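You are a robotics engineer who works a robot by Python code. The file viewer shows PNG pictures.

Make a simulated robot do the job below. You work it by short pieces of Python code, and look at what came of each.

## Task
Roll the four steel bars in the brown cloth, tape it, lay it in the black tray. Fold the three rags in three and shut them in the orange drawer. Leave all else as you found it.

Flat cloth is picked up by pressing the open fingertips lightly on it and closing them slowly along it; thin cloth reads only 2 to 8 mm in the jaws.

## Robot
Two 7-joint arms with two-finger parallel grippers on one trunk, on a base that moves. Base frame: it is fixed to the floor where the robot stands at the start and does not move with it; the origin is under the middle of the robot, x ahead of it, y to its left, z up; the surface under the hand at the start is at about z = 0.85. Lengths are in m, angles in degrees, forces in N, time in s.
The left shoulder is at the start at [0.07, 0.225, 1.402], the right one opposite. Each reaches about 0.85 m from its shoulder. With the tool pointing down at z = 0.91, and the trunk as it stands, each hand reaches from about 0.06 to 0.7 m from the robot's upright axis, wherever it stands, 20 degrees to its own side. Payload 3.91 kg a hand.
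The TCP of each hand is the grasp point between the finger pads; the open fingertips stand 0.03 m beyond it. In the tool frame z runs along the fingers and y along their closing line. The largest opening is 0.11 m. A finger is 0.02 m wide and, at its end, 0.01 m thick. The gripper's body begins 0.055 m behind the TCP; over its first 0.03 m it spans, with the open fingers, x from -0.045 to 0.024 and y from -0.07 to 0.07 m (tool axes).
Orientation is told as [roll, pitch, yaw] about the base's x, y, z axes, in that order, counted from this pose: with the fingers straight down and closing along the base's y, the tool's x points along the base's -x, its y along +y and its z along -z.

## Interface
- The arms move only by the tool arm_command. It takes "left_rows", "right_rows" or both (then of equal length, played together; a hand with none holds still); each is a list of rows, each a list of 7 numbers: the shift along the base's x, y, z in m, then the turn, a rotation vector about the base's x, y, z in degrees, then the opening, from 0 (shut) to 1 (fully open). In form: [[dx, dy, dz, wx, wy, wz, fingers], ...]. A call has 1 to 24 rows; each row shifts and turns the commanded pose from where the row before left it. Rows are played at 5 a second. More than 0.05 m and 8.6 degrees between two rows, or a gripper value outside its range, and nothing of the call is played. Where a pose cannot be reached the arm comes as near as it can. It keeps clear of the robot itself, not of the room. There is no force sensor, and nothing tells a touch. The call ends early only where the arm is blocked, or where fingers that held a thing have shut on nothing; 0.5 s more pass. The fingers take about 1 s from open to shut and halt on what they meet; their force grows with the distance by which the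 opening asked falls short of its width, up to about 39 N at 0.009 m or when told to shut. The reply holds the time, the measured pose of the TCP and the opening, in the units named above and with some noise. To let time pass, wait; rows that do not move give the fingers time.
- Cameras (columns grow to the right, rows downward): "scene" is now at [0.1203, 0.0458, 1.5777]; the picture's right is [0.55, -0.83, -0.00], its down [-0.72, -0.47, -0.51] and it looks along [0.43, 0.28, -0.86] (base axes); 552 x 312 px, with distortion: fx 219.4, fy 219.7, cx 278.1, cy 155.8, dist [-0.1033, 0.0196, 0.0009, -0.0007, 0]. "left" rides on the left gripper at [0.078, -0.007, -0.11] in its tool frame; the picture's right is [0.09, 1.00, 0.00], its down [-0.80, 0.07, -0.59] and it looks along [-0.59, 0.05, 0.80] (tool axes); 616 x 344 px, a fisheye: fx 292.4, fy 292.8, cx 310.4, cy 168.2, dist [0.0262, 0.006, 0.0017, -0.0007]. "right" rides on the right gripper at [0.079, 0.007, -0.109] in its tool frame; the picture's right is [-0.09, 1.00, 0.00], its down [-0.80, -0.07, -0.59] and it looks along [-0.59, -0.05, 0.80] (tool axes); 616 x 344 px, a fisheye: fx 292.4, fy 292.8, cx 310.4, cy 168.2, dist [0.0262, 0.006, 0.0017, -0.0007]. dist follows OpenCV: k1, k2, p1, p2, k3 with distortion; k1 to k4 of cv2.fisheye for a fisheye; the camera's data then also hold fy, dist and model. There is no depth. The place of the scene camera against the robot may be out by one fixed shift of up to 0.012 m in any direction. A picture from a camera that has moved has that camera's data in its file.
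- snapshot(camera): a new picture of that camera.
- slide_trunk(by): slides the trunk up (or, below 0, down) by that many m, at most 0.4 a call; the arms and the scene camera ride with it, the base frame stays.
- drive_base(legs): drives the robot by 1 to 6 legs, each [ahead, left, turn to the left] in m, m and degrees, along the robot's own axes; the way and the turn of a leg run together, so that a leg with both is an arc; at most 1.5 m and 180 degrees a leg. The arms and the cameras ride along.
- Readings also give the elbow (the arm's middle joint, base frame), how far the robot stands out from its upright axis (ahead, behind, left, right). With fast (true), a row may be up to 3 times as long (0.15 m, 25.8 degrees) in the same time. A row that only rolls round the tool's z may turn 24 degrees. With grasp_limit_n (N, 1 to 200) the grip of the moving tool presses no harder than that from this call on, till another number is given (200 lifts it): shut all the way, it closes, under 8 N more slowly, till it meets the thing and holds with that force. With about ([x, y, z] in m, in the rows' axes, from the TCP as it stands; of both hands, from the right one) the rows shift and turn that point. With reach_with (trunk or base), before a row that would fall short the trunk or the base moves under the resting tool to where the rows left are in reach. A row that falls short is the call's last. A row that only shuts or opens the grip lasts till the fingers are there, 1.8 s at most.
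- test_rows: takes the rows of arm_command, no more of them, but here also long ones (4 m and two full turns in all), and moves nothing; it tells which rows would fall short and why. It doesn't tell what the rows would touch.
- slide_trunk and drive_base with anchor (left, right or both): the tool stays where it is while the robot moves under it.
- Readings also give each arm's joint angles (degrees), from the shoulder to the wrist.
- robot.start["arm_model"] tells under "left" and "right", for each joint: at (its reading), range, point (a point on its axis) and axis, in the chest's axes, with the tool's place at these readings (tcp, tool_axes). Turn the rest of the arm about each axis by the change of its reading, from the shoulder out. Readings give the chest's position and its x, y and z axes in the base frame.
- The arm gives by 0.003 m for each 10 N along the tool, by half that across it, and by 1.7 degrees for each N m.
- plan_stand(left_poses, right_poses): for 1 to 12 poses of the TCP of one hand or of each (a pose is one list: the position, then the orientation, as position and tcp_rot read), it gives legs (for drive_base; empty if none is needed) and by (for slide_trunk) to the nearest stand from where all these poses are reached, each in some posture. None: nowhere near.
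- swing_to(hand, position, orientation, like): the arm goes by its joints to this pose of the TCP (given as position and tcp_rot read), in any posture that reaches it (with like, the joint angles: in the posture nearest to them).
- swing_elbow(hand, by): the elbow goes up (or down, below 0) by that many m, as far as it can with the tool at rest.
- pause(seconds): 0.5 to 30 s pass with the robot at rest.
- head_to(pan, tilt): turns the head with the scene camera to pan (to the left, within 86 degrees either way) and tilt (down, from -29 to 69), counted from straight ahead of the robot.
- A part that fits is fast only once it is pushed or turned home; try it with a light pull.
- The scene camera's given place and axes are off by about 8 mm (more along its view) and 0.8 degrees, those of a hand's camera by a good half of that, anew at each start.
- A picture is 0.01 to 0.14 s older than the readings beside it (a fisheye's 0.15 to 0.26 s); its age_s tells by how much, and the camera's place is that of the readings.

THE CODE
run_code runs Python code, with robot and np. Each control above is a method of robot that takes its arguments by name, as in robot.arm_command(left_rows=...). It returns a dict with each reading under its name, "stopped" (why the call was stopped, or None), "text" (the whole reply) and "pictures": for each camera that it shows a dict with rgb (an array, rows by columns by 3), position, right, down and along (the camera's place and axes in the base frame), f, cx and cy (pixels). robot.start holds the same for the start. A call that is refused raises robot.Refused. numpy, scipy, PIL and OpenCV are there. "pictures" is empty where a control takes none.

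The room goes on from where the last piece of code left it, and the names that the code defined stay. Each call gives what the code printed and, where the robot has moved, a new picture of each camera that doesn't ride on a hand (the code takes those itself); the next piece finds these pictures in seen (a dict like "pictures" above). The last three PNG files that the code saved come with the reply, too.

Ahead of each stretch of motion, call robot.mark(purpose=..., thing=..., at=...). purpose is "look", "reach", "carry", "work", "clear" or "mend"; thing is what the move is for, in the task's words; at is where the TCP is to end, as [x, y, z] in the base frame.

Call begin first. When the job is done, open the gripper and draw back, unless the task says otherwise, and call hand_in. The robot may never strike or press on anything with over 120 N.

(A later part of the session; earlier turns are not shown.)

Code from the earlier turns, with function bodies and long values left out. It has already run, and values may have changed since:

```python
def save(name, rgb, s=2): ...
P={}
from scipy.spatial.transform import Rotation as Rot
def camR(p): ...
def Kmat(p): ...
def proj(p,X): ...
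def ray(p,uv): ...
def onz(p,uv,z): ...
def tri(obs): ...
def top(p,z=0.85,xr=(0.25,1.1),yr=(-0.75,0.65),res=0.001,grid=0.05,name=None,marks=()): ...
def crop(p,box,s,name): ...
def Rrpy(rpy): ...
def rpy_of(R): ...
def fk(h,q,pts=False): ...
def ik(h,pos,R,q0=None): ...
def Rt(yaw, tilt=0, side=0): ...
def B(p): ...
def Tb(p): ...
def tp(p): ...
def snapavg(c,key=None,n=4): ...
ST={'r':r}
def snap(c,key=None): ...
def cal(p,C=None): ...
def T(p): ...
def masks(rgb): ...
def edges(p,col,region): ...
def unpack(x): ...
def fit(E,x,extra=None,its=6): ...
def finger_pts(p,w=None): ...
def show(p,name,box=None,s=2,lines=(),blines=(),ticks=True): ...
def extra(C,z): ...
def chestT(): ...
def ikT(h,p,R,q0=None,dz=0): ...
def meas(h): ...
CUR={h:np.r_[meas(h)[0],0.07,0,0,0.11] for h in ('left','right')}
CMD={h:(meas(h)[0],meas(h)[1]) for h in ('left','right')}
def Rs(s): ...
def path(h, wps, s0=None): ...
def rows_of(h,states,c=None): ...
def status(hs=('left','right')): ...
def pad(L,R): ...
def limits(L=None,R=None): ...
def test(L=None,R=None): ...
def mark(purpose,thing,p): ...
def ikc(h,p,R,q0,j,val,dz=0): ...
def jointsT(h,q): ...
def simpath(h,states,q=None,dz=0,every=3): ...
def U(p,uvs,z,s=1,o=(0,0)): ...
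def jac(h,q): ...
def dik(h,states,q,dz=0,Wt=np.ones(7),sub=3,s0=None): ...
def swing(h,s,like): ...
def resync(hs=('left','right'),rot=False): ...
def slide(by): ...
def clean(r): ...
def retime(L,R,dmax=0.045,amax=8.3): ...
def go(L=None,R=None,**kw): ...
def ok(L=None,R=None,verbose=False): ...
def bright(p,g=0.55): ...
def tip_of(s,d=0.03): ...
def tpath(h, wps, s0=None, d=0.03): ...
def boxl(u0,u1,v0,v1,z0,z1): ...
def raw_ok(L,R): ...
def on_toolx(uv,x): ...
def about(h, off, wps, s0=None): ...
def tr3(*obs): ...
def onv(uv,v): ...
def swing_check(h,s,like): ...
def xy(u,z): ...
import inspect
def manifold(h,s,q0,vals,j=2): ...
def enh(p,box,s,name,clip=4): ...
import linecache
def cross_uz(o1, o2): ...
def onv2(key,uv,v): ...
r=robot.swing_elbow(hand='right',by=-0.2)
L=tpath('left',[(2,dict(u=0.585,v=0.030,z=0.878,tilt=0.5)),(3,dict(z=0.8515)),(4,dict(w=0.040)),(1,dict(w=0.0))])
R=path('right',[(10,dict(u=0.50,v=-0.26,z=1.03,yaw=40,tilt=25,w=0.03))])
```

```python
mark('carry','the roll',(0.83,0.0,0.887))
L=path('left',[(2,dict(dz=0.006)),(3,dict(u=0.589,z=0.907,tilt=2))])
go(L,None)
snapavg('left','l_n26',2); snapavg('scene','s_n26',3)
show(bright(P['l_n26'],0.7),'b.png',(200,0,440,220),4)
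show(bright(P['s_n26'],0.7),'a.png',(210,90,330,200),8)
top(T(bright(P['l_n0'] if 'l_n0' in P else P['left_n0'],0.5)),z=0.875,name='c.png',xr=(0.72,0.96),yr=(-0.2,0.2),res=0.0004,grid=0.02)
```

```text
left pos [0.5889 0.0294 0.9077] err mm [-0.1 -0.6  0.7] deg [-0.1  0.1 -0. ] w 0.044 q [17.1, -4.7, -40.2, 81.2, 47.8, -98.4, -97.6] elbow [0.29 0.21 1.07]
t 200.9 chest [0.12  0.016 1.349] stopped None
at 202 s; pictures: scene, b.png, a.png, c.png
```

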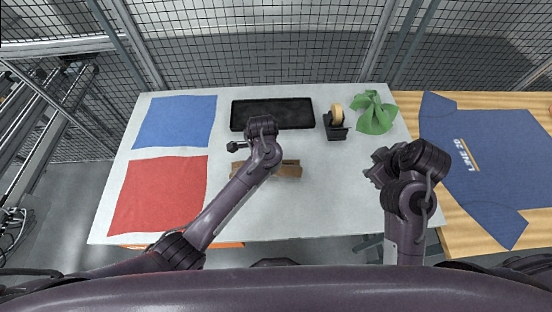

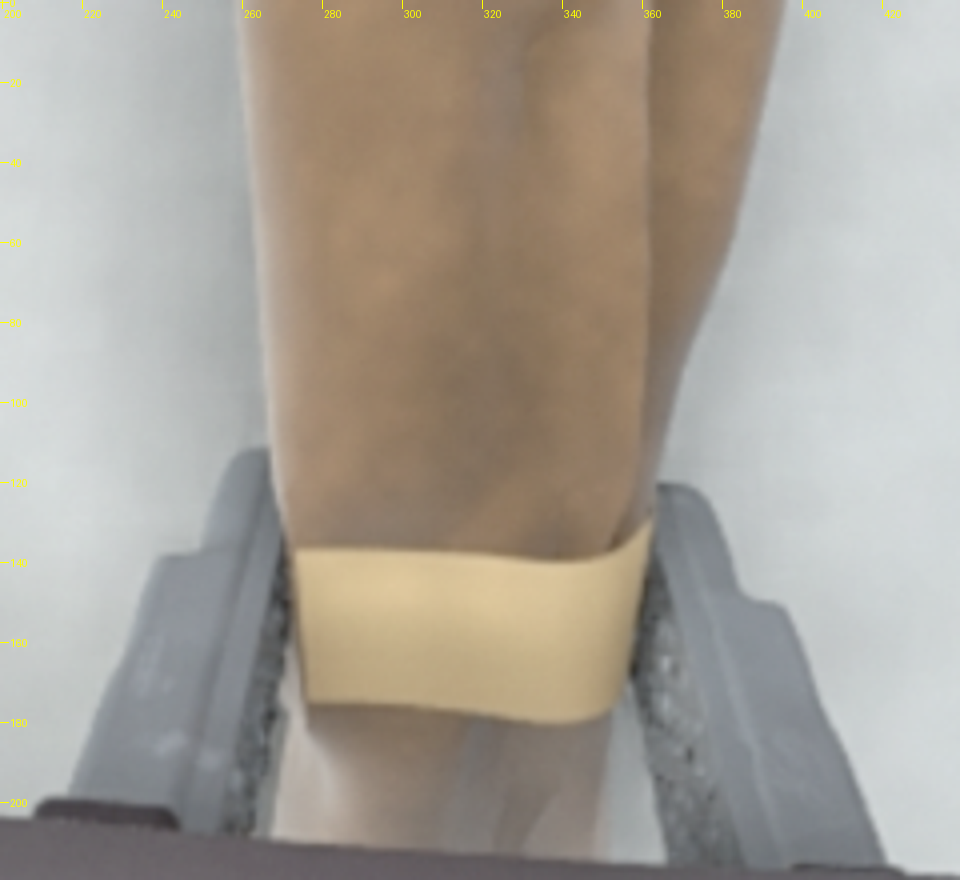

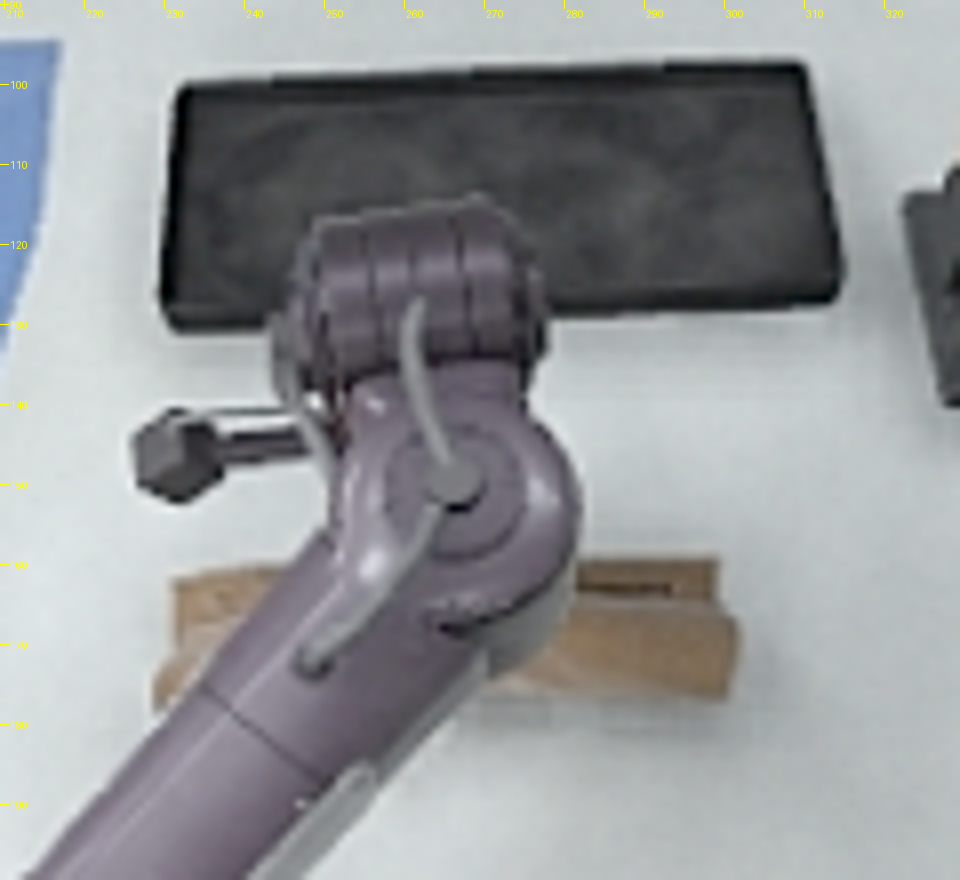

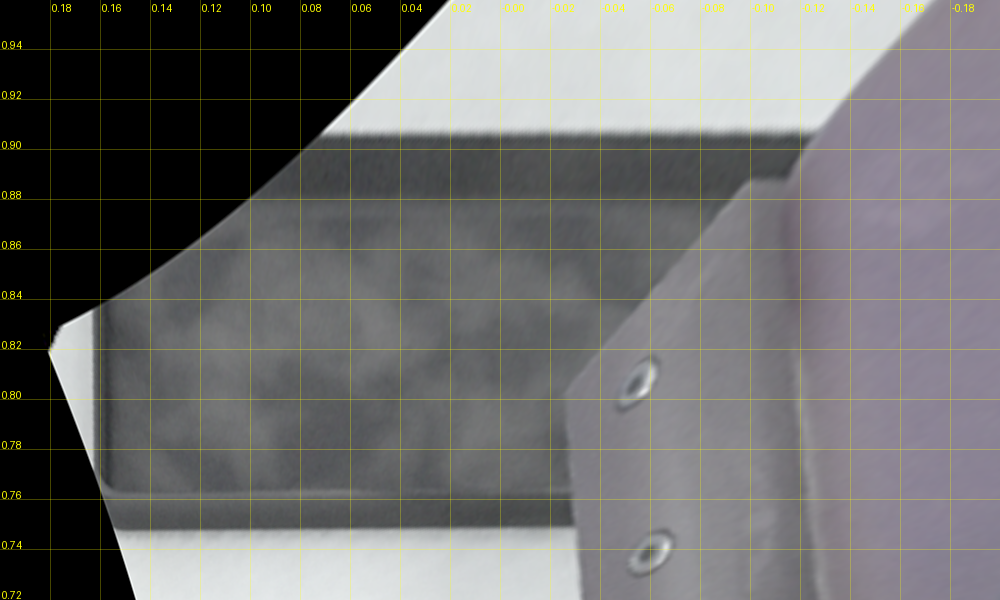

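```python
for tl in (2,4,6,9,12):
    L=path('left',[(2,dict(z=0.925)),(6,dict(u=0.715,v=0.034,z=0.92,tilt=tl)),(4,dict(u=0.725,z=0.886))])
    print(tl,ok(L,None))
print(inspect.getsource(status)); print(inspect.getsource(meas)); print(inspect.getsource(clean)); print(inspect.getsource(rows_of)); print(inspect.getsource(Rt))
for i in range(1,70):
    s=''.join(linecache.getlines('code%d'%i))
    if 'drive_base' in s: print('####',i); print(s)
```

```text
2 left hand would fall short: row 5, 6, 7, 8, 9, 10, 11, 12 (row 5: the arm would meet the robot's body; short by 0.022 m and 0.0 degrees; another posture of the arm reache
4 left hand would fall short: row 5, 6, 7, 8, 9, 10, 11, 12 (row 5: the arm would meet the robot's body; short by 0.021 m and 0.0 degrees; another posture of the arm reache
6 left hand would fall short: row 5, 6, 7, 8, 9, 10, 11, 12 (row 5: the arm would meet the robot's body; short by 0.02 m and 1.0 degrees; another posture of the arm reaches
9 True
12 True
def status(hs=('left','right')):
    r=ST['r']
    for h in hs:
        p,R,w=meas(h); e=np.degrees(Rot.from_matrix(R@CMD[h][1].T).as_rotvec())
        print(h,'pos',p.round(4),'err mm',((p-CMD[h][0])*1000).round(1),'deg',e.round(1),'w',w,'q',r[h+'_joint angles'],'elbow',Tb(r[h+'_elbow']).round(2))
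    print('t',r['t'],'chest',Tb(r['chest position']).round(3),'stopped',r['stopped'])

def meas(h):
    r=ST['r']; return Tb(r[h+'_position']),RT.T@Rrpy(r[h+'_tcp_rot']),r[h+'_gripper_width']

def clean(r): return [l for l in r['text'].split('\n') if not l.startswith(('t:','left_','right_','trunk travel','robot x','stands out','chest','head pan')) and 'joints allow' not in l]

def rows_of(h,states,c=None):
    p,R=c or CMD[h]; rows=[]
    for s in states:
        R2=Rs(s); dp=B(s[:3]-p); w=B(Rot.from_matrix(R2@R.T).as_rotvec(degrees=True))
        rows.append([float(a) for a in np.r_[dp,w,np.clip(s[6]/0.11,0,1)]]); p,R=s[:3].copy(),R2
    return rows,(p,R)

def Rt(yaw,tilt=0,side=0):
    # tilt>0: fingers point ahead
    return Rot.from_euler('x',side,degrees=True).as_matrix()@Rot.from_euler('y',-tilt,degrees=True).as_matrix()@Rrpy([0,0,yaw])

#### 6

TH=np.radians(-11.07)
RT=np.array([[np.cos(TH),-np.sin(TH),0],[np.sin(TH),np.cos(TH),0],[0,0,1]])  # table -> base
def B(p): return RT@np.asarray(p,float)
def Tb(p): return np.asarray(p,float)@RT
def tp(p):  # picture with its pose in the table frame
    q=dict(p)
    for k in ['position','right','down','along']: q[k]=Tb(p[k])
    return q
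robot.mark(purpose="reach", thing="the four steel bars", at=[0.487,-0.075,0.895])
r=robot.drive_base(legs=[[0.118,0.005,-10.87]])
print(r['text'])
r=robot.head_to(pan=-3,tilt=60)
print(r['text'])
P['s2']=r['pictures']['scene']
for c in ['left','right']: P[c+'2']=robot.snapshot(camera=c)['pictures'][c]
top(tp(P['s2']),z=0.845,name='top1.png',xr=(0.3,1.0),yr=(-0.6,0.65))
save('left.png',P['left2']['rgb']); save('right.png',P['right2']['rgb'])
at 202 s; pictures: scene
```

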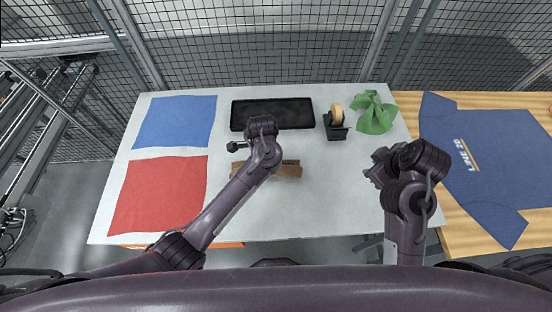

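```python
def basepose(r=None):
    x,y,h=(r or ST['r'])['robot x, y, heading']; p=Tb([x,y,0]); return np.array([p[0],p[1],h+11.07])
def to_state(p,R,w,yaw0):
    a=Rot.from_matrix(R@Rrpy([0,0,0]).T).as_euler('XYZ',degrees=True)
    yaw=a[2]+360*np.round((yaw0-a[2])/360); return np.array([*p,yaw,-a[1],a[0],w])
def leg_to(u,v,hd,b=None):
    b=basepose() if b is None else b; th=np.radians(b[2]); d=np.array([u-b[0],v-b[1]]); dth=np.radians(hd-b[2])
    loc=np.array([[np.cos(th),np.sin(th)],[-np.sin(th),np.cos(th)]])@d
    if abs(dth)>1e-4:
        M=np.array([[np.sin(dth),-(1-np.cos(dth))],[1-np.cos(dth),np.sin(dth)]])/dth; loc=np.linalg.solve(M,loc)
    return [float(loc[0]),float(loc[1]),float(hd-b[2])]
def drive(*poses):
    b0=basepose(); b=b0; legs=[]
    for p in poses: legs.append(leg_to(*p,b=b)); b=np.array(p,float)
    r=robot.drive_base(legs=legs); ST['r']=r; b1=basepose(); D=Rot.from_euler('z',b1[2]-b0[2],degrees=True).as_matrix()
    for h in CUR:
        p=D@(CMD[h][0]-[b0[0],b0[1],0])+[b1[0],b1[1],0]; R=D@CMD[h][1]
        CMD[h]=(p,R); CUR[h]=to_state(p,R,CUR[h][6],CUR[h][3]+b1[2]-b0[2])
    print('base',b1.round(3),clean(r)); status(); return r
print(basepose())
for tl in (2,4,6):
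    print(tl,ok(path('left',[(2,dict(z=0.925)),(6,dict(u=0.688,v=0.084,z=0.92,tilt=tl)),(4,dict(u=0.695,z=0.886))]),None))
go(path('left',[(3,dict(u=0.594,v=0.04,z=0.927))]),None)
drive((0.255,-0.06,0))
snapavg('left','l_n27',2); snapavg('scene','s_n27',3)
show(bright(P['l_n27'],0.6),'b.png',(100,0,560,220),3)
```

```text
[ 0.11524117  0.01928609 -0.03      ]
2 True
4 True
6 True
left pos [0.5937 0.0396 0.9277] err mm [-0.3 -0.4  0.7] deg [-0.1  0.1 -0. ] w 0.0437 q [18.7, -2.4, -40.6, 84.2, 47.4, -102.4, -97.0] elbow [0.3  0.22 1.07]
t 203.3 chest [0.12  0.016 1.349] stopped None
base [ 0.253 -0.064 -0.03 ] []
left pos [ 0.7346 -0.0407  0.9276] err mm [2.8 2.2 0.6] deg [-0.   0.1  0.1] w 0.0437 q [18.7, -2.3, -40.6, 84.3, 47.4, -102.4, -97.0] elbow [0.44 0.14 1.07]
right pos [ 0.6409 -0.3408  1.0309] err mm [3.1 2.1 0.9] deg [ 0.3 -0.   0.3] w 0.03 q [-20.9, -5.6, 6.2, 138.4, 22.3, -92.2, -70.7] elbow [ 0.24 -0.26  1.06]
t 209.3 chest [ 0.261 -0.066  1.349] stopped None
at 209 s; pictures: scene, b.png
```

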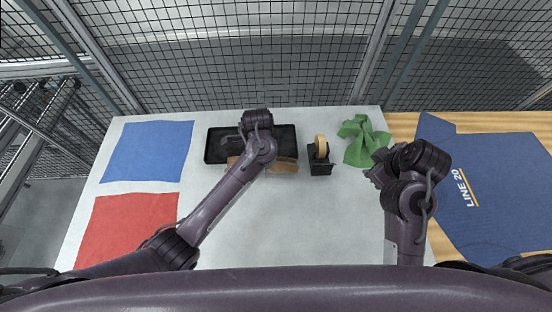

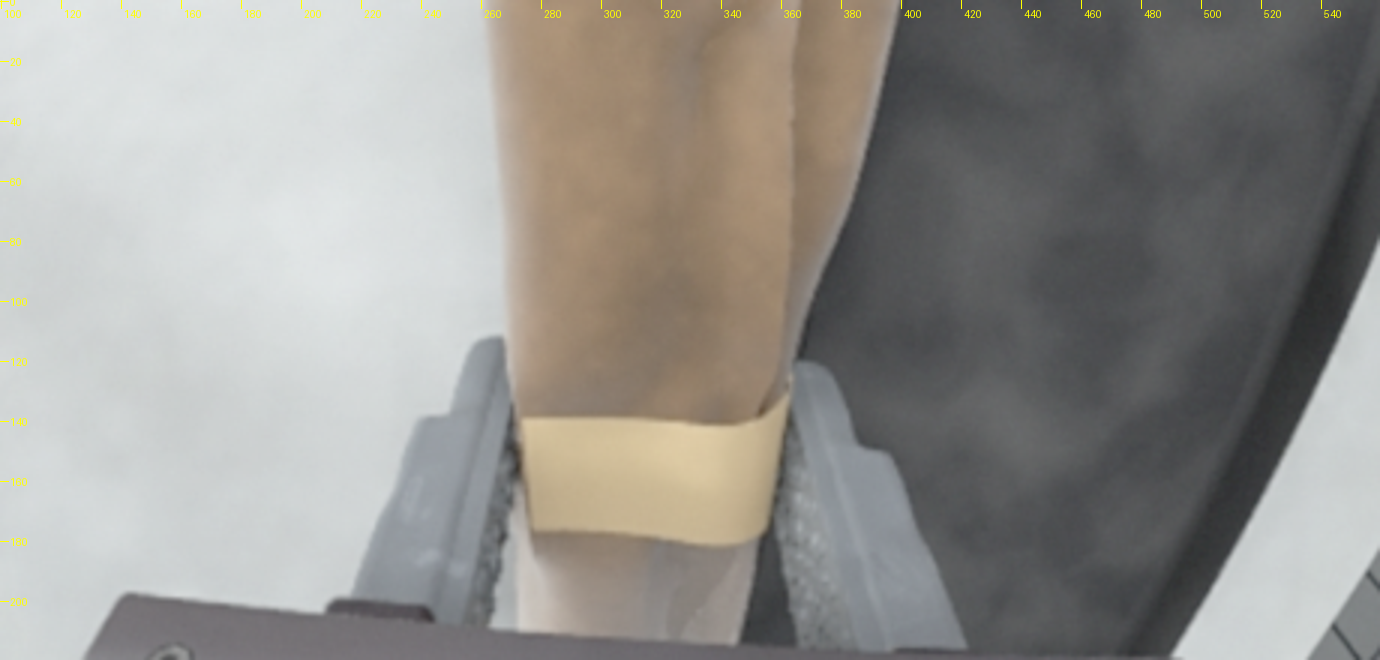

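```python
def shift_cmd(d):
    for h in CUR: CUR[h][:2]+=d[:2]; CMD[h]=(CMD[h][0]+[d[0],d[1],0],CMD[h][1])
shift_cmd(np.array([0.0033,0.0024]))
def drive(*poses):
    b0=basepose(); b=b0; legs=[]
    for p in poses: legs.append(leg_to(*p,b=b)); b=np.array(p,float)
    e0=np.mean([meas(h)[0]-CMD[h][0] for h in CUR],0)
    r=robot.drive_base(legs=legs); ST['r']=r; b1=basepose(); D=Rot.from_euler('z',b1[2]-b0[2],degrees=True).as_matrix()
    for h in CUR:
        p=D@(CMD[h][0]-[b0[0],b0[1],0])+[b1[0],b1[1],0]; R=D@CMD[h][1]
        CMD[h]=(p,R); CUR[h]=to_state(p,R,CUR[h][6],CUR[h][3]+b1[2]-b0[2])
    shift_cmd(np.mean([meas(h)[0]-CMD[h][0] for h in CUR],0)-D@e0)
    print('base',b1.round(3),clean(r)); status(); return r
print(CUR)
top(T(bright(P['s_n26'],0.7)),z=0.85,name='a.png',xr=(0.64,1.04),yr=(-0.58,0.62),res=0.0008,grid=0.05)
top(T(bright(P['s_n27'],0.7)),z=0.85,name='b.png',xr=(0.64,1.04),yr=(-0.58,0.62),res=0.0008,grid=0.05)
```

```text
{'left': array([  0.7350787 ,  -0.04048763,   0.927     , -90.        ,   2.        ,  -0.        ,   0.        ]), 'right': array([ 0.6410787 , -0.34048763,  1.03      , 40.        , 25.        ,  0.        ,  0.03      ])}
at 209 s; pictures: a.png, b.png
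```

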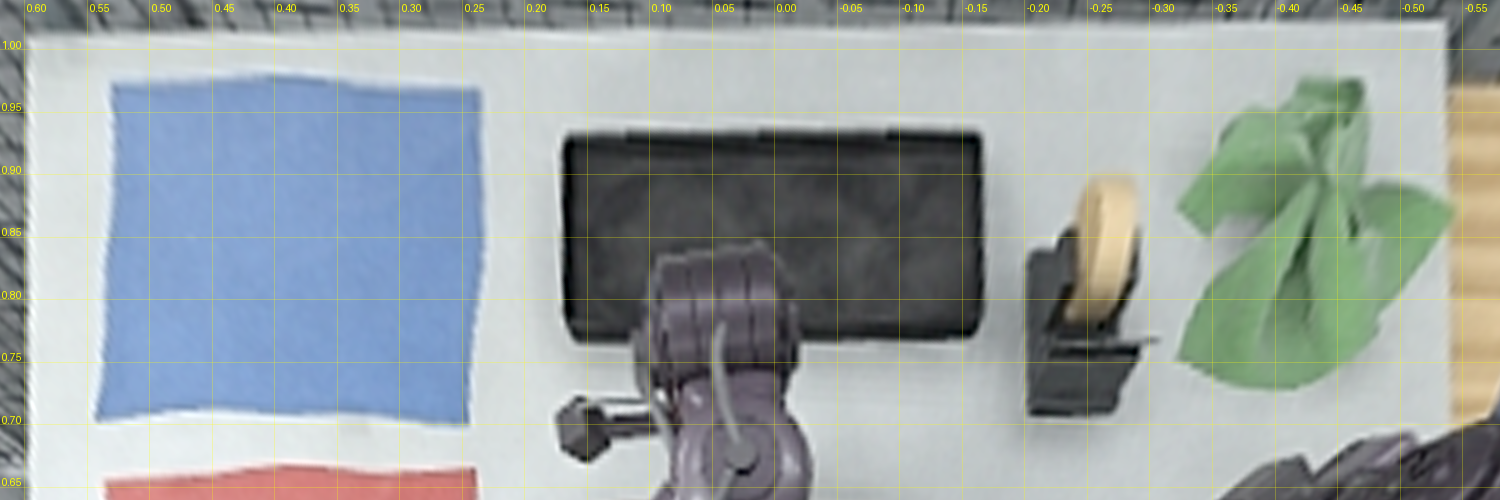

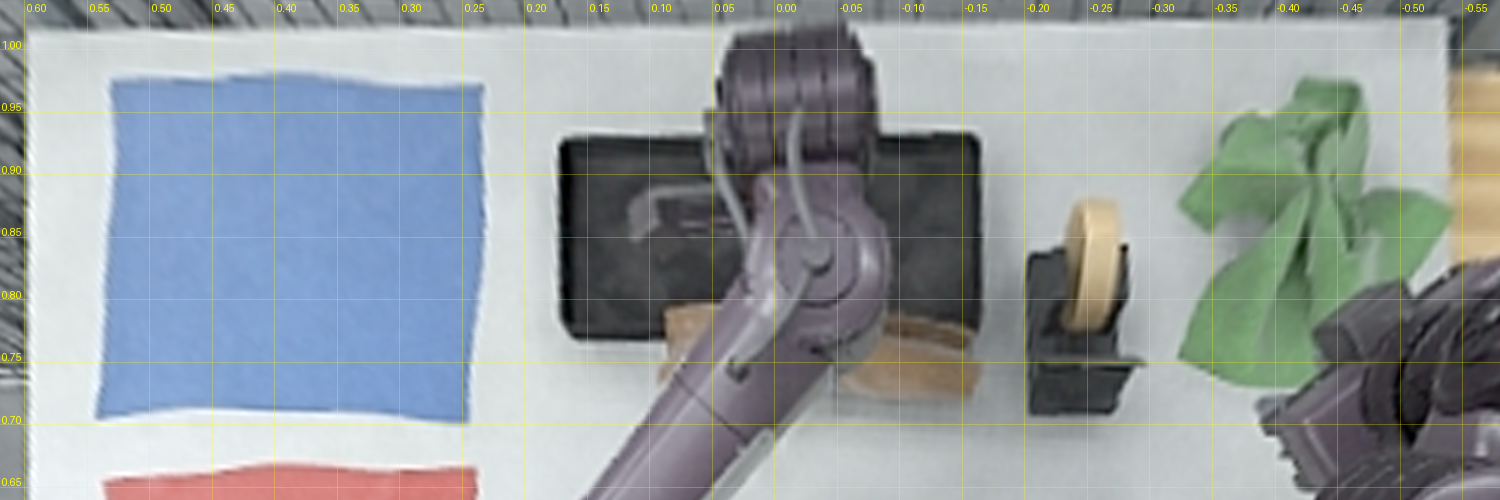

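```python
snapavg('scene','s_n27',6); snapavg('right','r_n27',3)
show(bright(P['s_n27'],0.7),'a.png',(195,110,335,200),9)
show(bright(P['r_n27'],0.7),'b.png',(0,0,616,344),2)
```

```text
at 209 s; pictures: a.png, b.png
```

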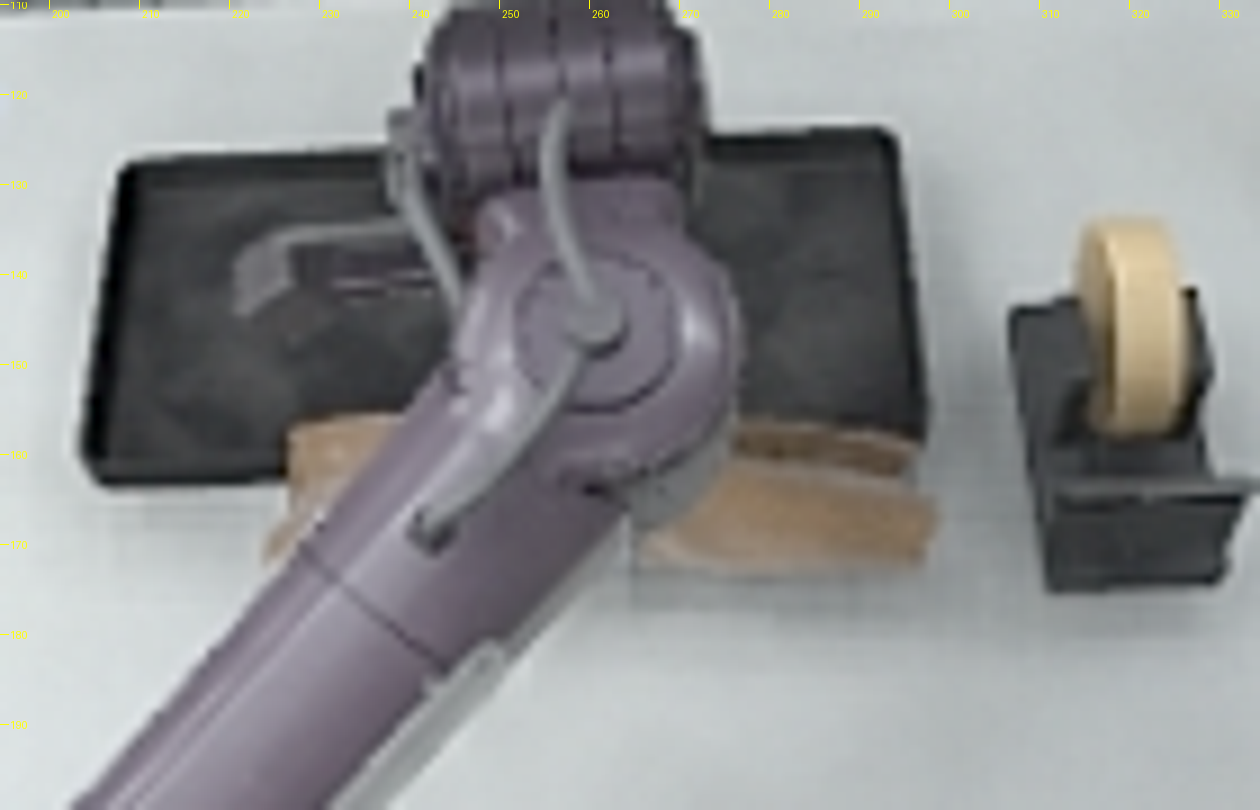

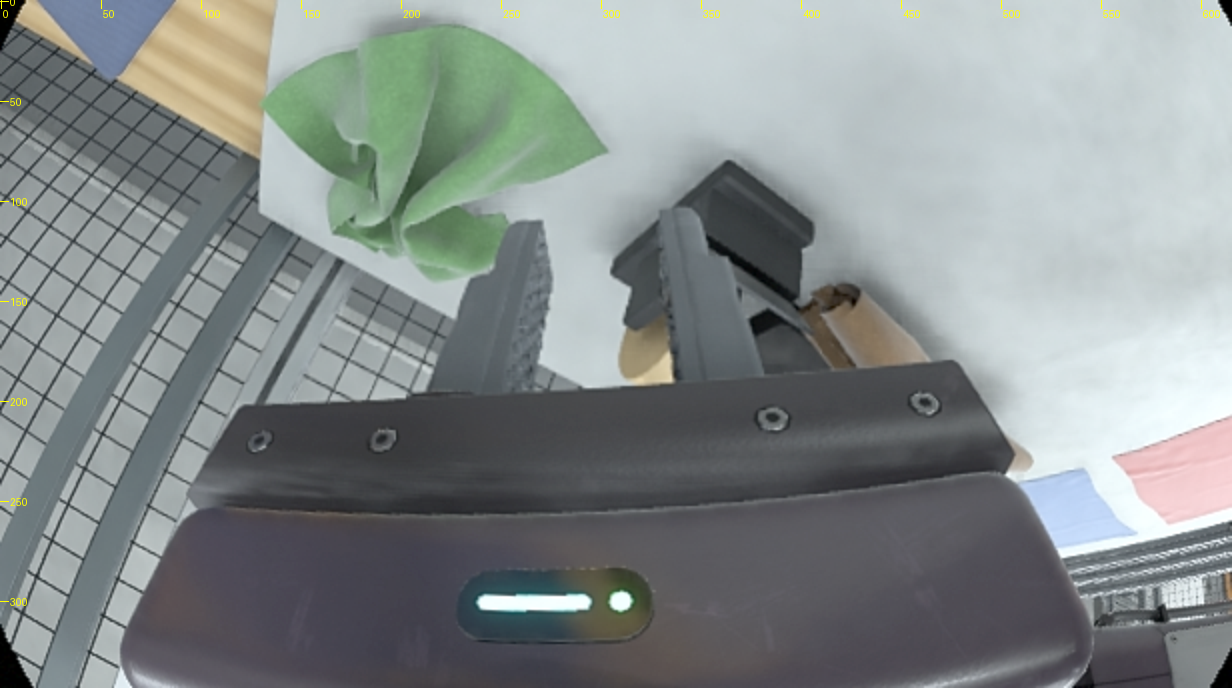

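```python
snapavg('right','r_n27',8)
show(bright(P['r_n27'],0.55),'b.png',(380,120,480,200),12)
for uv in [(430,147),(420,143),(408,147)]:
    print(uv,[U(P['r_n27'],[uv],z)[0].round(3).tolist() for z in (0.85,0.86,0.87,0.88,0.89)])
for uv in [(297,172),(298.5,166.5),(297,159)]:
    print(uv,[U(P['s_n27'],[uv],z)[0].round(3).tolist() for z in (0.85,0.87,0.89)])
print('left end',[U(P['r_n27'],[(514,230)],z)[0].round(3).tolist() for z in (0.89,0.90,0.91,0.92,0.93)],[U(P['s_n27'],[(224,171)],z)[0].round(3).tolist() for z in (0.89,0.91,0.93)])
```

```text
(430, 147) [[0.73, -0.134, 0.85], [0.722, -0.144, 0.86], [0.715, -0.153, 0.87], [0.707, -0.163, 0.88], [0.7, -0.172, 0.89]]
(420, 143) [[0.735, -0.149, 0.85], [0.727, -0.158, 0.86], [0.72, -0.167, 0.87], [0.712, -0.176, 0.88], [0.704, -0.185, 0.89]]
(408, 147) [[0.754, -0.153, 0.85], [0.745, -0.162, 0.86], [0.737, -0.17, 0.87], [0.728, -0.179, 0.88], [0.72, -0.188, 0.89]]
(297, 172) [[0.723, -0.157, 0.85], [0.714, -0.154, 0.87], [0.704, -0.152, 0.89]]
(298.5, 166.5) [[0.744, -0.164, 0.85], [0.734, -0.161, 0.87], [0.723, -0.159, 0.89]]
(297, 159) [[0.774, -0.161, 0.85], [0.763, -0.159, 0.87], [0.752, -0.156, 0.89]]
left end [[0.714, 0.098, 0.89], [0.706, 0.076, 0.9], [0.698, 0.054, 0.91], [0.689, 0.032, 0.92], [0.681, 0.009, 0.93]] [[0.717, 0.084, 0.89], [0.707, 0.079, 0.91], [0.697, 0.074, 0.93]]
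at 209 s; pictures: b.png
```

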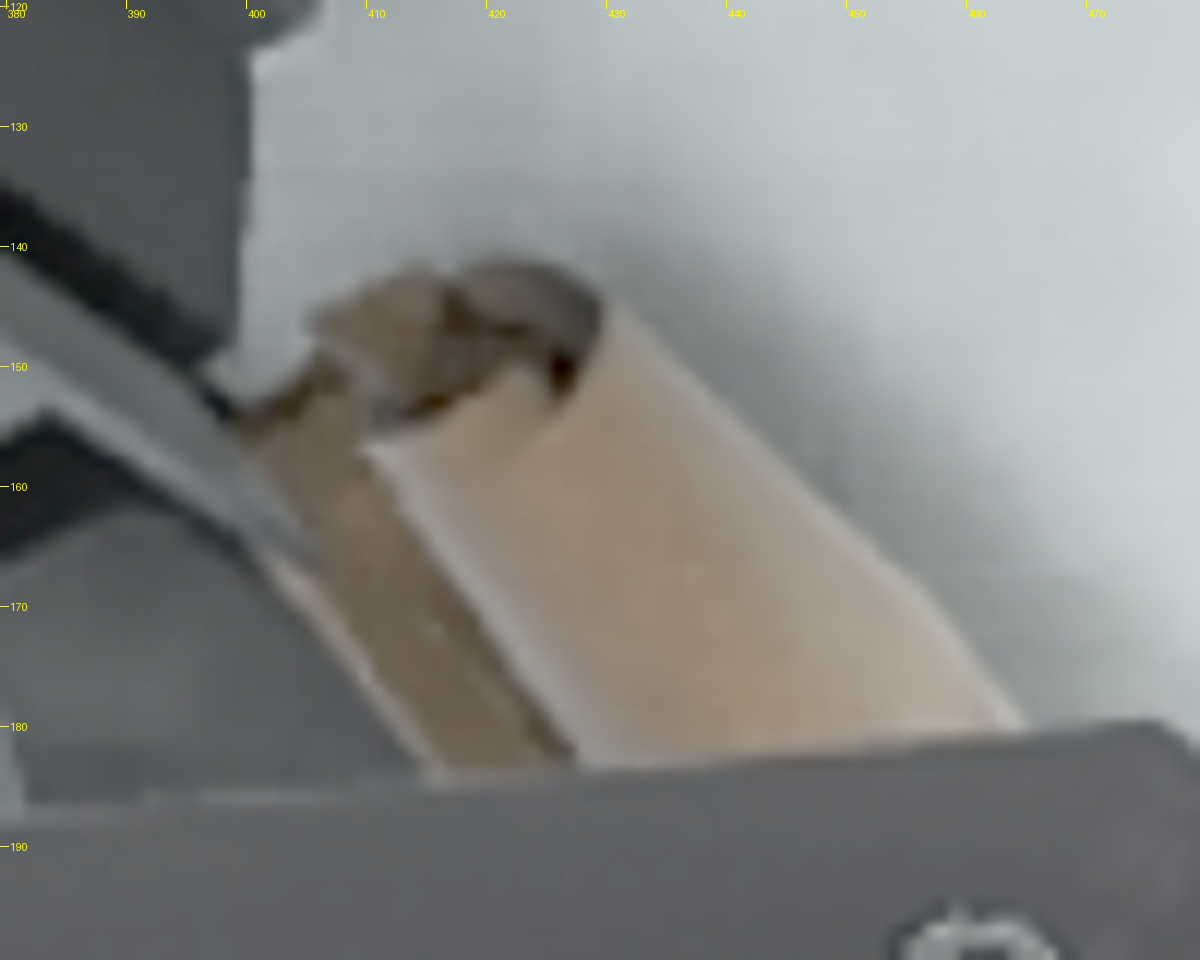

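```python
for tl in (2,4,6,8,10):
    L1=tpath('left',[(3,dict(u=0.742,v=-0.03,z=0.912,side=-8,tilt=max(2,tl/2))),(6,dict(u=0.836,v=0.006,z=0.910,tilt=tl))])
    L2=tpath('left',[(6,dict(u=0.838,z=0.8555,side=0,tilt=tl))],s0=L1[-1])
    r=ok(np.r_[L1,L2],None); print(tl,r)
    if r is True: break
if r is True:
    go(L1,None)
    snapavg('left','l_n28',2); snapavg('scene','s_n28',3); snapavg('right','r_n28',3)
    show(bright(P['s_n28'],0.6),'a.png',(195,90,335,180),9)
    show(bright(P['l_n28'],0.6),'b.png',(100,0,560,220),3)
```

```text
2 left hand would fall short: row 8, 9, 10, 11, 12, 13, 14, 15 (row 8: the arm would meet the robot's body; short by 0.011 m and 0.0 degrees; another posture of the arm rea
4 left hand would fall short: row 8, 9, 10, 11, 12, 13, 14, 15 (row 8: the arm would meet the robot's body; short by 0.021 m and 0.0 degrees; another posture of the arm rea
6 left hand would fall short: row 7, 8, 9 (row 7: the arm would meet the robot's body; short by 0.013 m and 0.0 degrees; another posture of the arm reaches the last pose; w
8 left hand would fall short: row 7, 8, 9 (row 7: the arm would meet the robot's body; short by 0.012 m and 0.0 degrees; another posture of the arm reaches the last pose; w
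10 left hand would fall short: row 7, 8, 9 (row 7: the arm would meet the robot's body; short by 0.01 m and 0.0 degrees; another posture of the arm reaches the last pose; wi
at 209 s; pictures: scene
```

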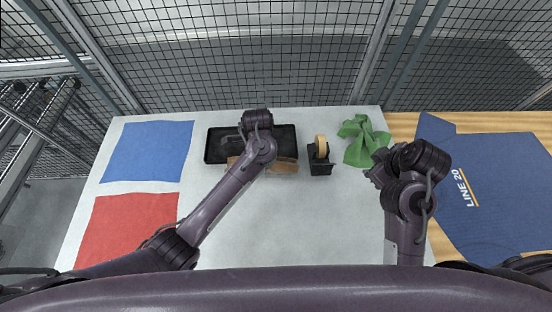

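```python
for sd in (-8,-6,-5,-4):
  for tl in (4,6,9):
    L1=tpath('left',[(3,dict(u=0.742,v=-0.02,z=0.916,side=sd,tilt=tl*0.7)),(6,dict(u=0.826,v=0.016,z=0.915,tilt=tl))])
    L2=tpath('left',[(6,dict(u=0.830,v=0.010,z=0.8555,side=0,tilt=min(tl,5)))],s0=L1[-1])
    r=ok(np.r_[L1,L2],None); print(sd,tl,r if r is True else r[:90])
```

```text
-8 4 left hand would fall short: row 9, 10, 11, 12, 13, 14, 15 (row 9: the arm would meet the r
-8 6 left hand would fall short: row 8, 9, 10, 11, 12, 13, 14, 15 (row 8: the arm would meet th
-8 9 left hand would fall short: row 8, 9 (row 8: the arm would meet the robot's body; short by
-6 4 True
-6 6 True
-6 9 True
-5 4 True
-5 6 True
-5 9 True
-4 4 True
-4 6 True
-4 9 True
at 209 s; pictures: scene
```

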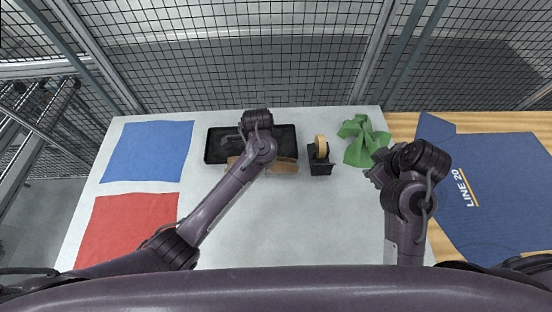

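```python
sd,tl=-6,4
L1=tpath('left',[(3,dict(u=0.742,v=-0.02,z=0.916,side=sd,tilt=tl*0.7)),(6,dict(u=0.826,v=0.016,z=0.915,tilt=tl))])
mark('carry','the roll',(0.83,0.01,0.886))
go(L1,None)
snapavg('left','l_n28',2); snapavg('scene','s_n28',3); snapavg('right','r_n28',3)
show(bright(P['s_n28'],0.6),'a.png',(195,90,335,180),9)
show(bright(P['l_n28'],0.6),'b.png',(100,0,560,220),3)
```

```text
left pos [0.8229 0.0185 0.9457] err mm [-1.1 -0.6  0.9] deg [ 0.   0.2 -0.1] w 0.0437 q [25.4, -8.9, -17.8, 74.2, 38.8, -96.7, -108.7] elbow [0.47 0.11 1.09]
t 211.8 chest [ 0.261 -0.066  1.349] stopped None
at 212 s; pictures: scene, a.png, b.png
```

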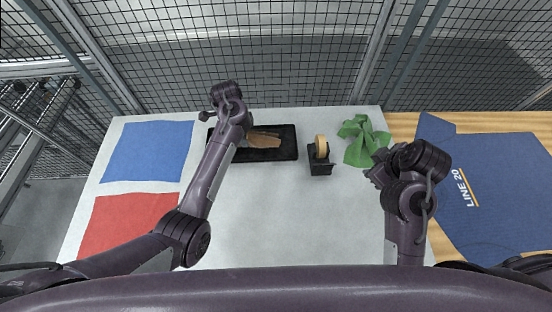

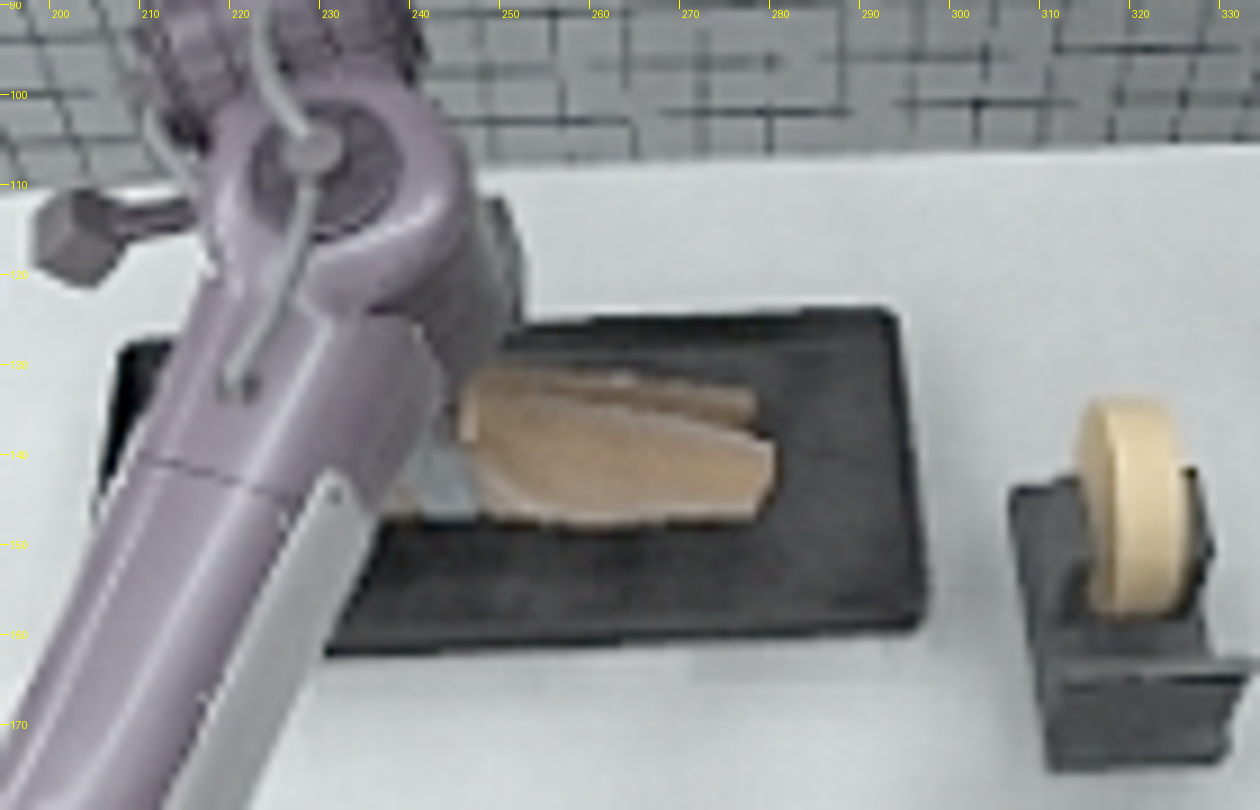

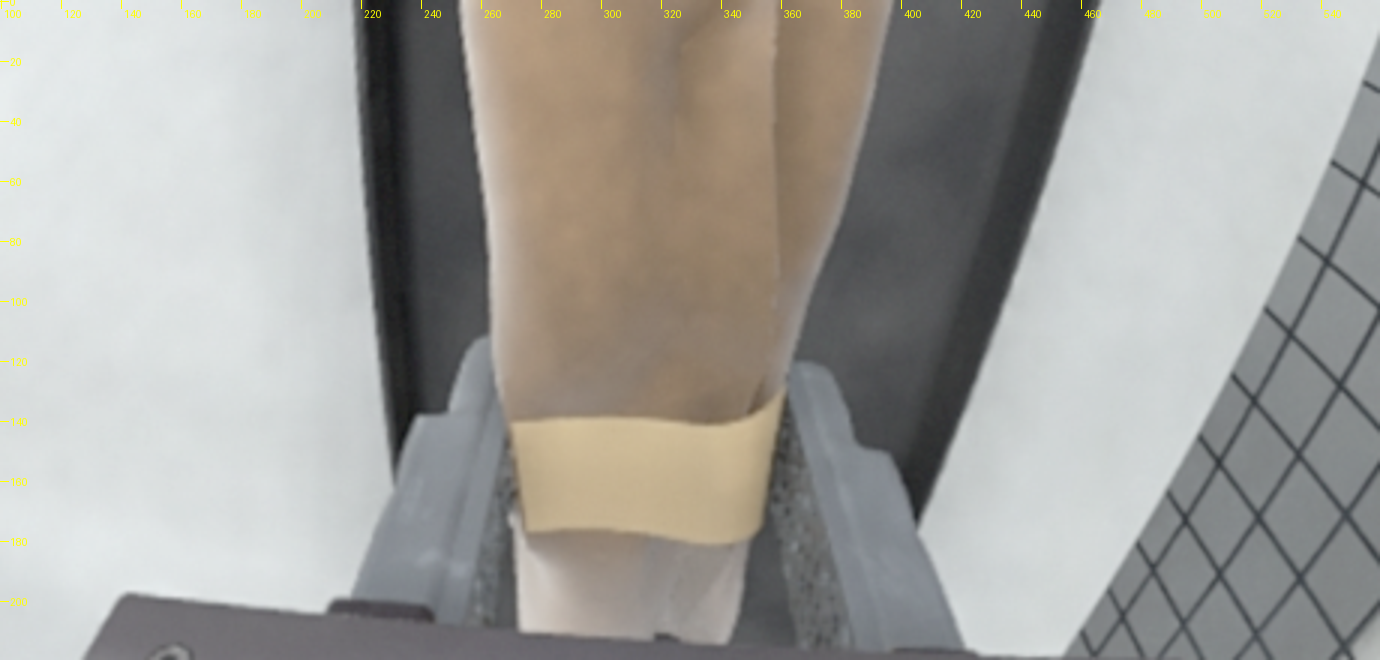

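```python
L2=tpath('left',[(4,dict(u=0.832,v=0.009,z=0.872,side=-3)),(4,dict(u=0.833,v=0.007,z=0.8555,side=0,tilt=2.5))])
print(ok(L2,None))
go(L2,None)
snapavg('left','l_n29',2); snapavg('scene','s_n29',3)
show(bright(P['s_n29'],0.6),'a.png',(195,90,335,180),9)
show(bright(P['l_n29'],0.6),'b.png',(100,0,560,220),3)
```

```text
True
['stopped in row 6 (left hand): the held thing left the tool; the commanded pose is now the measured one']
left pos [0.8308 0.009  0.9024] err mm [-0.9  2.  16.9] deg [-2.6 -1.2 -0.2] w 0.0292 q [25.1, -9.1, -15.4, 67.4, 14.7, -89.4, -87.3] elbow [0.47 0.11 1.09]
right pos [ 0.641  -0.3408  1.0307] err mm [-0.1 -0.3  0.7] deg [ 0.3 -0.   0.4] w 0.03 q [-20.8, -5.6, 6.2, 138.2, 22.3, -92.2, -70.6] elbow [ 0.24 -0.26  1.06]
t 214.0 chest [ 0.26  -0.066  1.349] stopped stopped in row 6 (left hand): the held thing left the tool; the commanded pose is now the measured one
Traceback (most recent call last):
  File "code140", line 3, in <module>
    go(L2,None)
    ~~^^^^^^^^^
  File "code31", line 14, in go
    return _go(L,R,**kw)
  File "code26", line 20, in go
    status(); raise RuntimeError('stopped: %s'%r['stopped'])
              ^^^^^^^^^^^^^^^^^^^^^^^^^^^^^^^^^^^^^^^^^^^^^^
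RuntimeError: stopped: stopped in row 6 (left hand): the held thing left the tool; the commanded pose is now the measured one
at 214 s; pictures: scene
```

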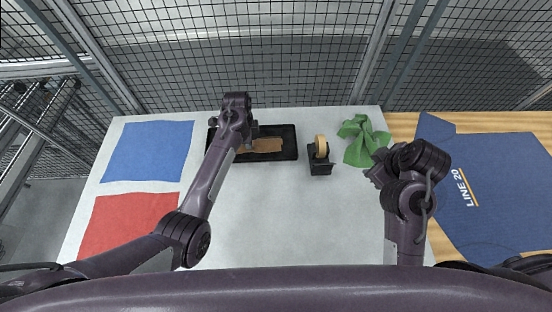

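```python
resync(('left',),rot=True); p,Rm,w=meas('left'); CUR['left']=to_state(p,Rm,0.0,-90); print(CUR['left'])
snapavg('left','l_n29',3); snapavg('scene','s_n29',5); snapavg('right','r_n29',5)
show(bright(P['s_n29'],0.6),'a.png',(195,90,335,180),9)
show(bright(P['l_n29'],0.6),'b.png',(100,0,560,220),3)
show(bright(P['r_n29'],0.6),'c.png',(320,100,480,220),7)
```

```text
[  0.83083212   0.00899387   0.9024     -90.23024043   3.68953675  -2.61483699   0.        ]
at 215 s; pictures: a.png, b.png, c.png
```

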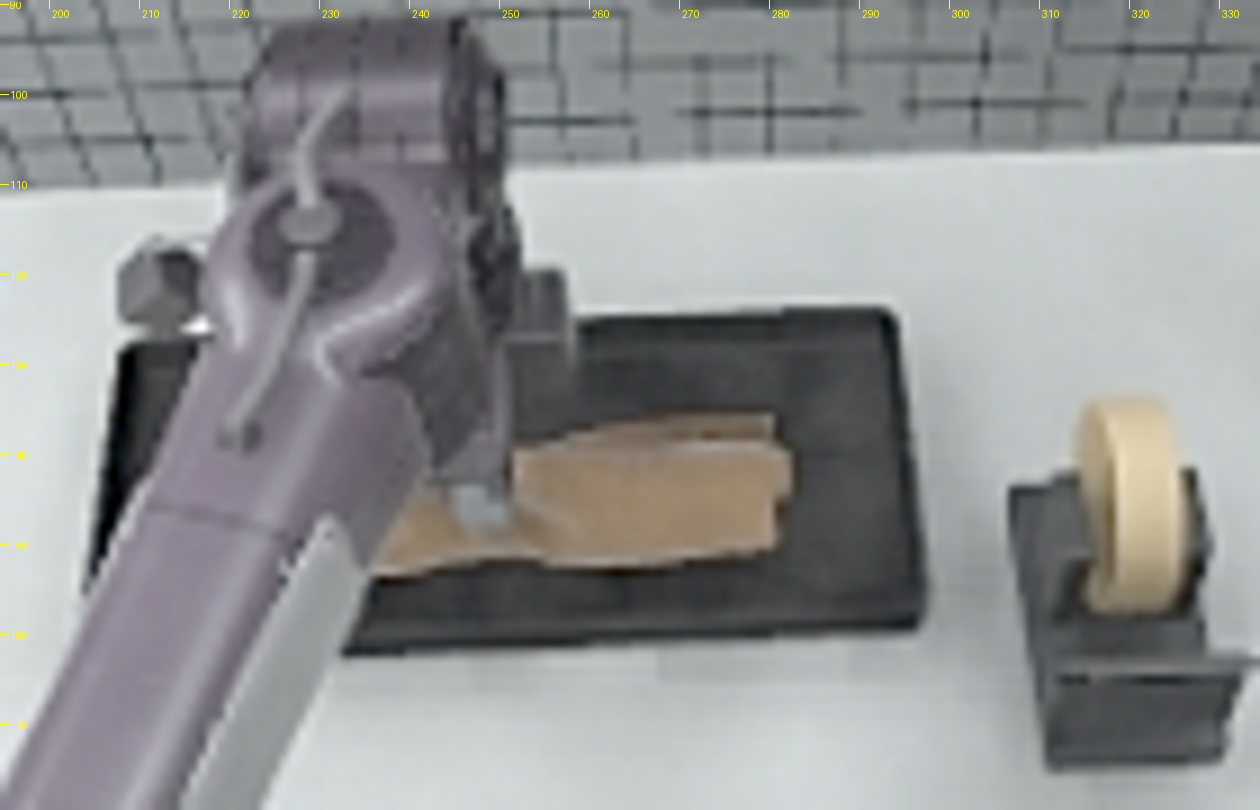

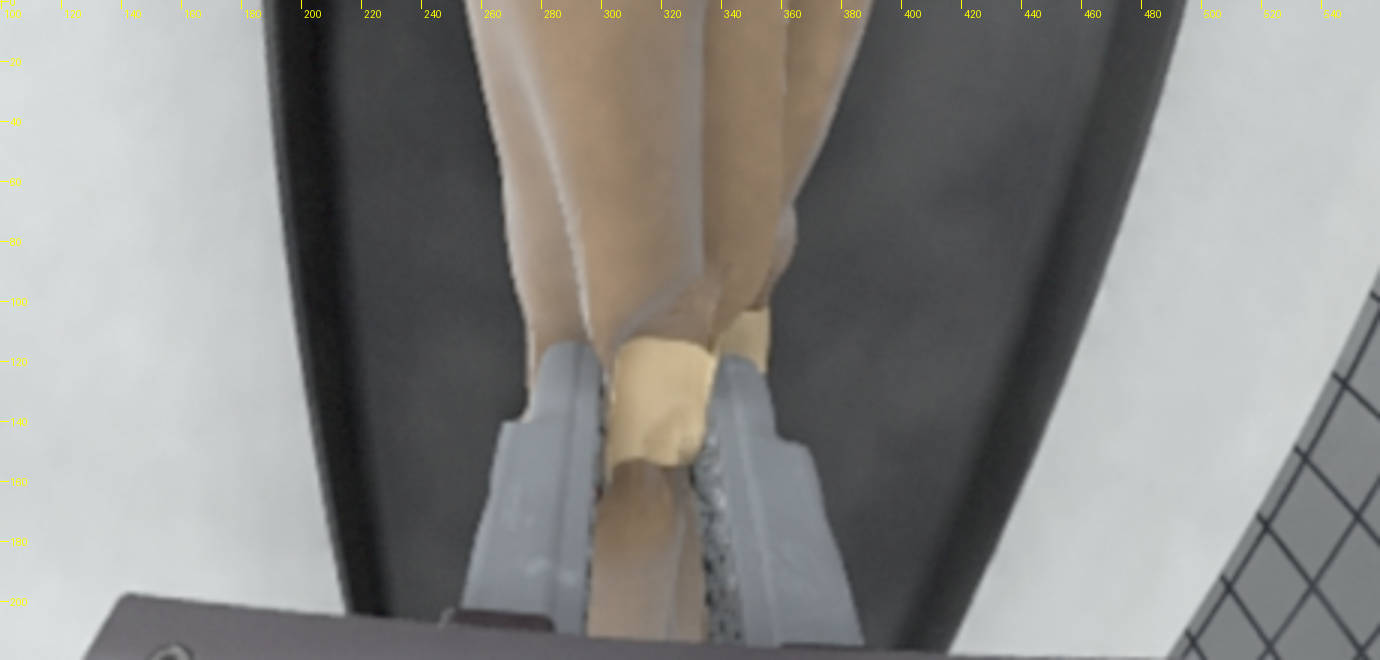

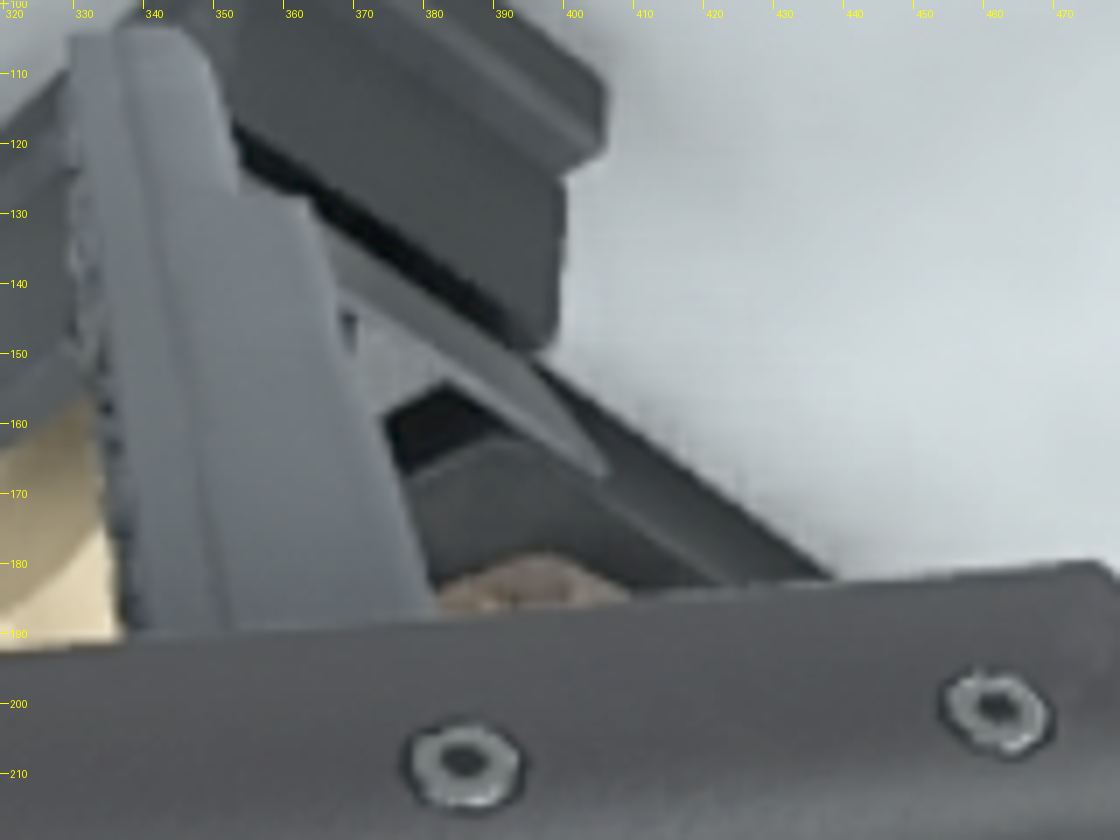

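```python
print(robot.snapshot(camera='left').get('left_gripper_width'))
CUR['left'][6]=0.012
mark('clear','the roll',(0.825,0.02,0.96))
L=tpath('left',[(1,dict(w=0.022)),(3,dict(dz=0.001,w=0.05)),(5,dict(u=0.826,v=0.0,z=0.935,side=0,tilt=8,yaw=-100,w=0.05))])
print(ok(L,None))
go(L,None)
snapavg('left','l_n30',4); snapavg('scene','s_n30',5)
show(bright(P['s_n30'],0.6),'a.png',(195,90,335,180),9)
show(bright(P['l_n30'],0.6),'b.png',(190,0,430,220),5)
```

```text
None
True
left pos [0.8211 0.0002 0.9643] err mm [-0.7  0.2 -0.4] deg [-0.2 -0.2 -0. ] w 0.0496 q [23.5, -5.2, -22.3, 80.7, 11.6, -96.7, -88.8] elbow [0.46 0.13 1.08]
t 218.1 chest [ 0.26  -0.066  1.349] stopped None
at 218 s; pictures: scene, a.png, b.png
```

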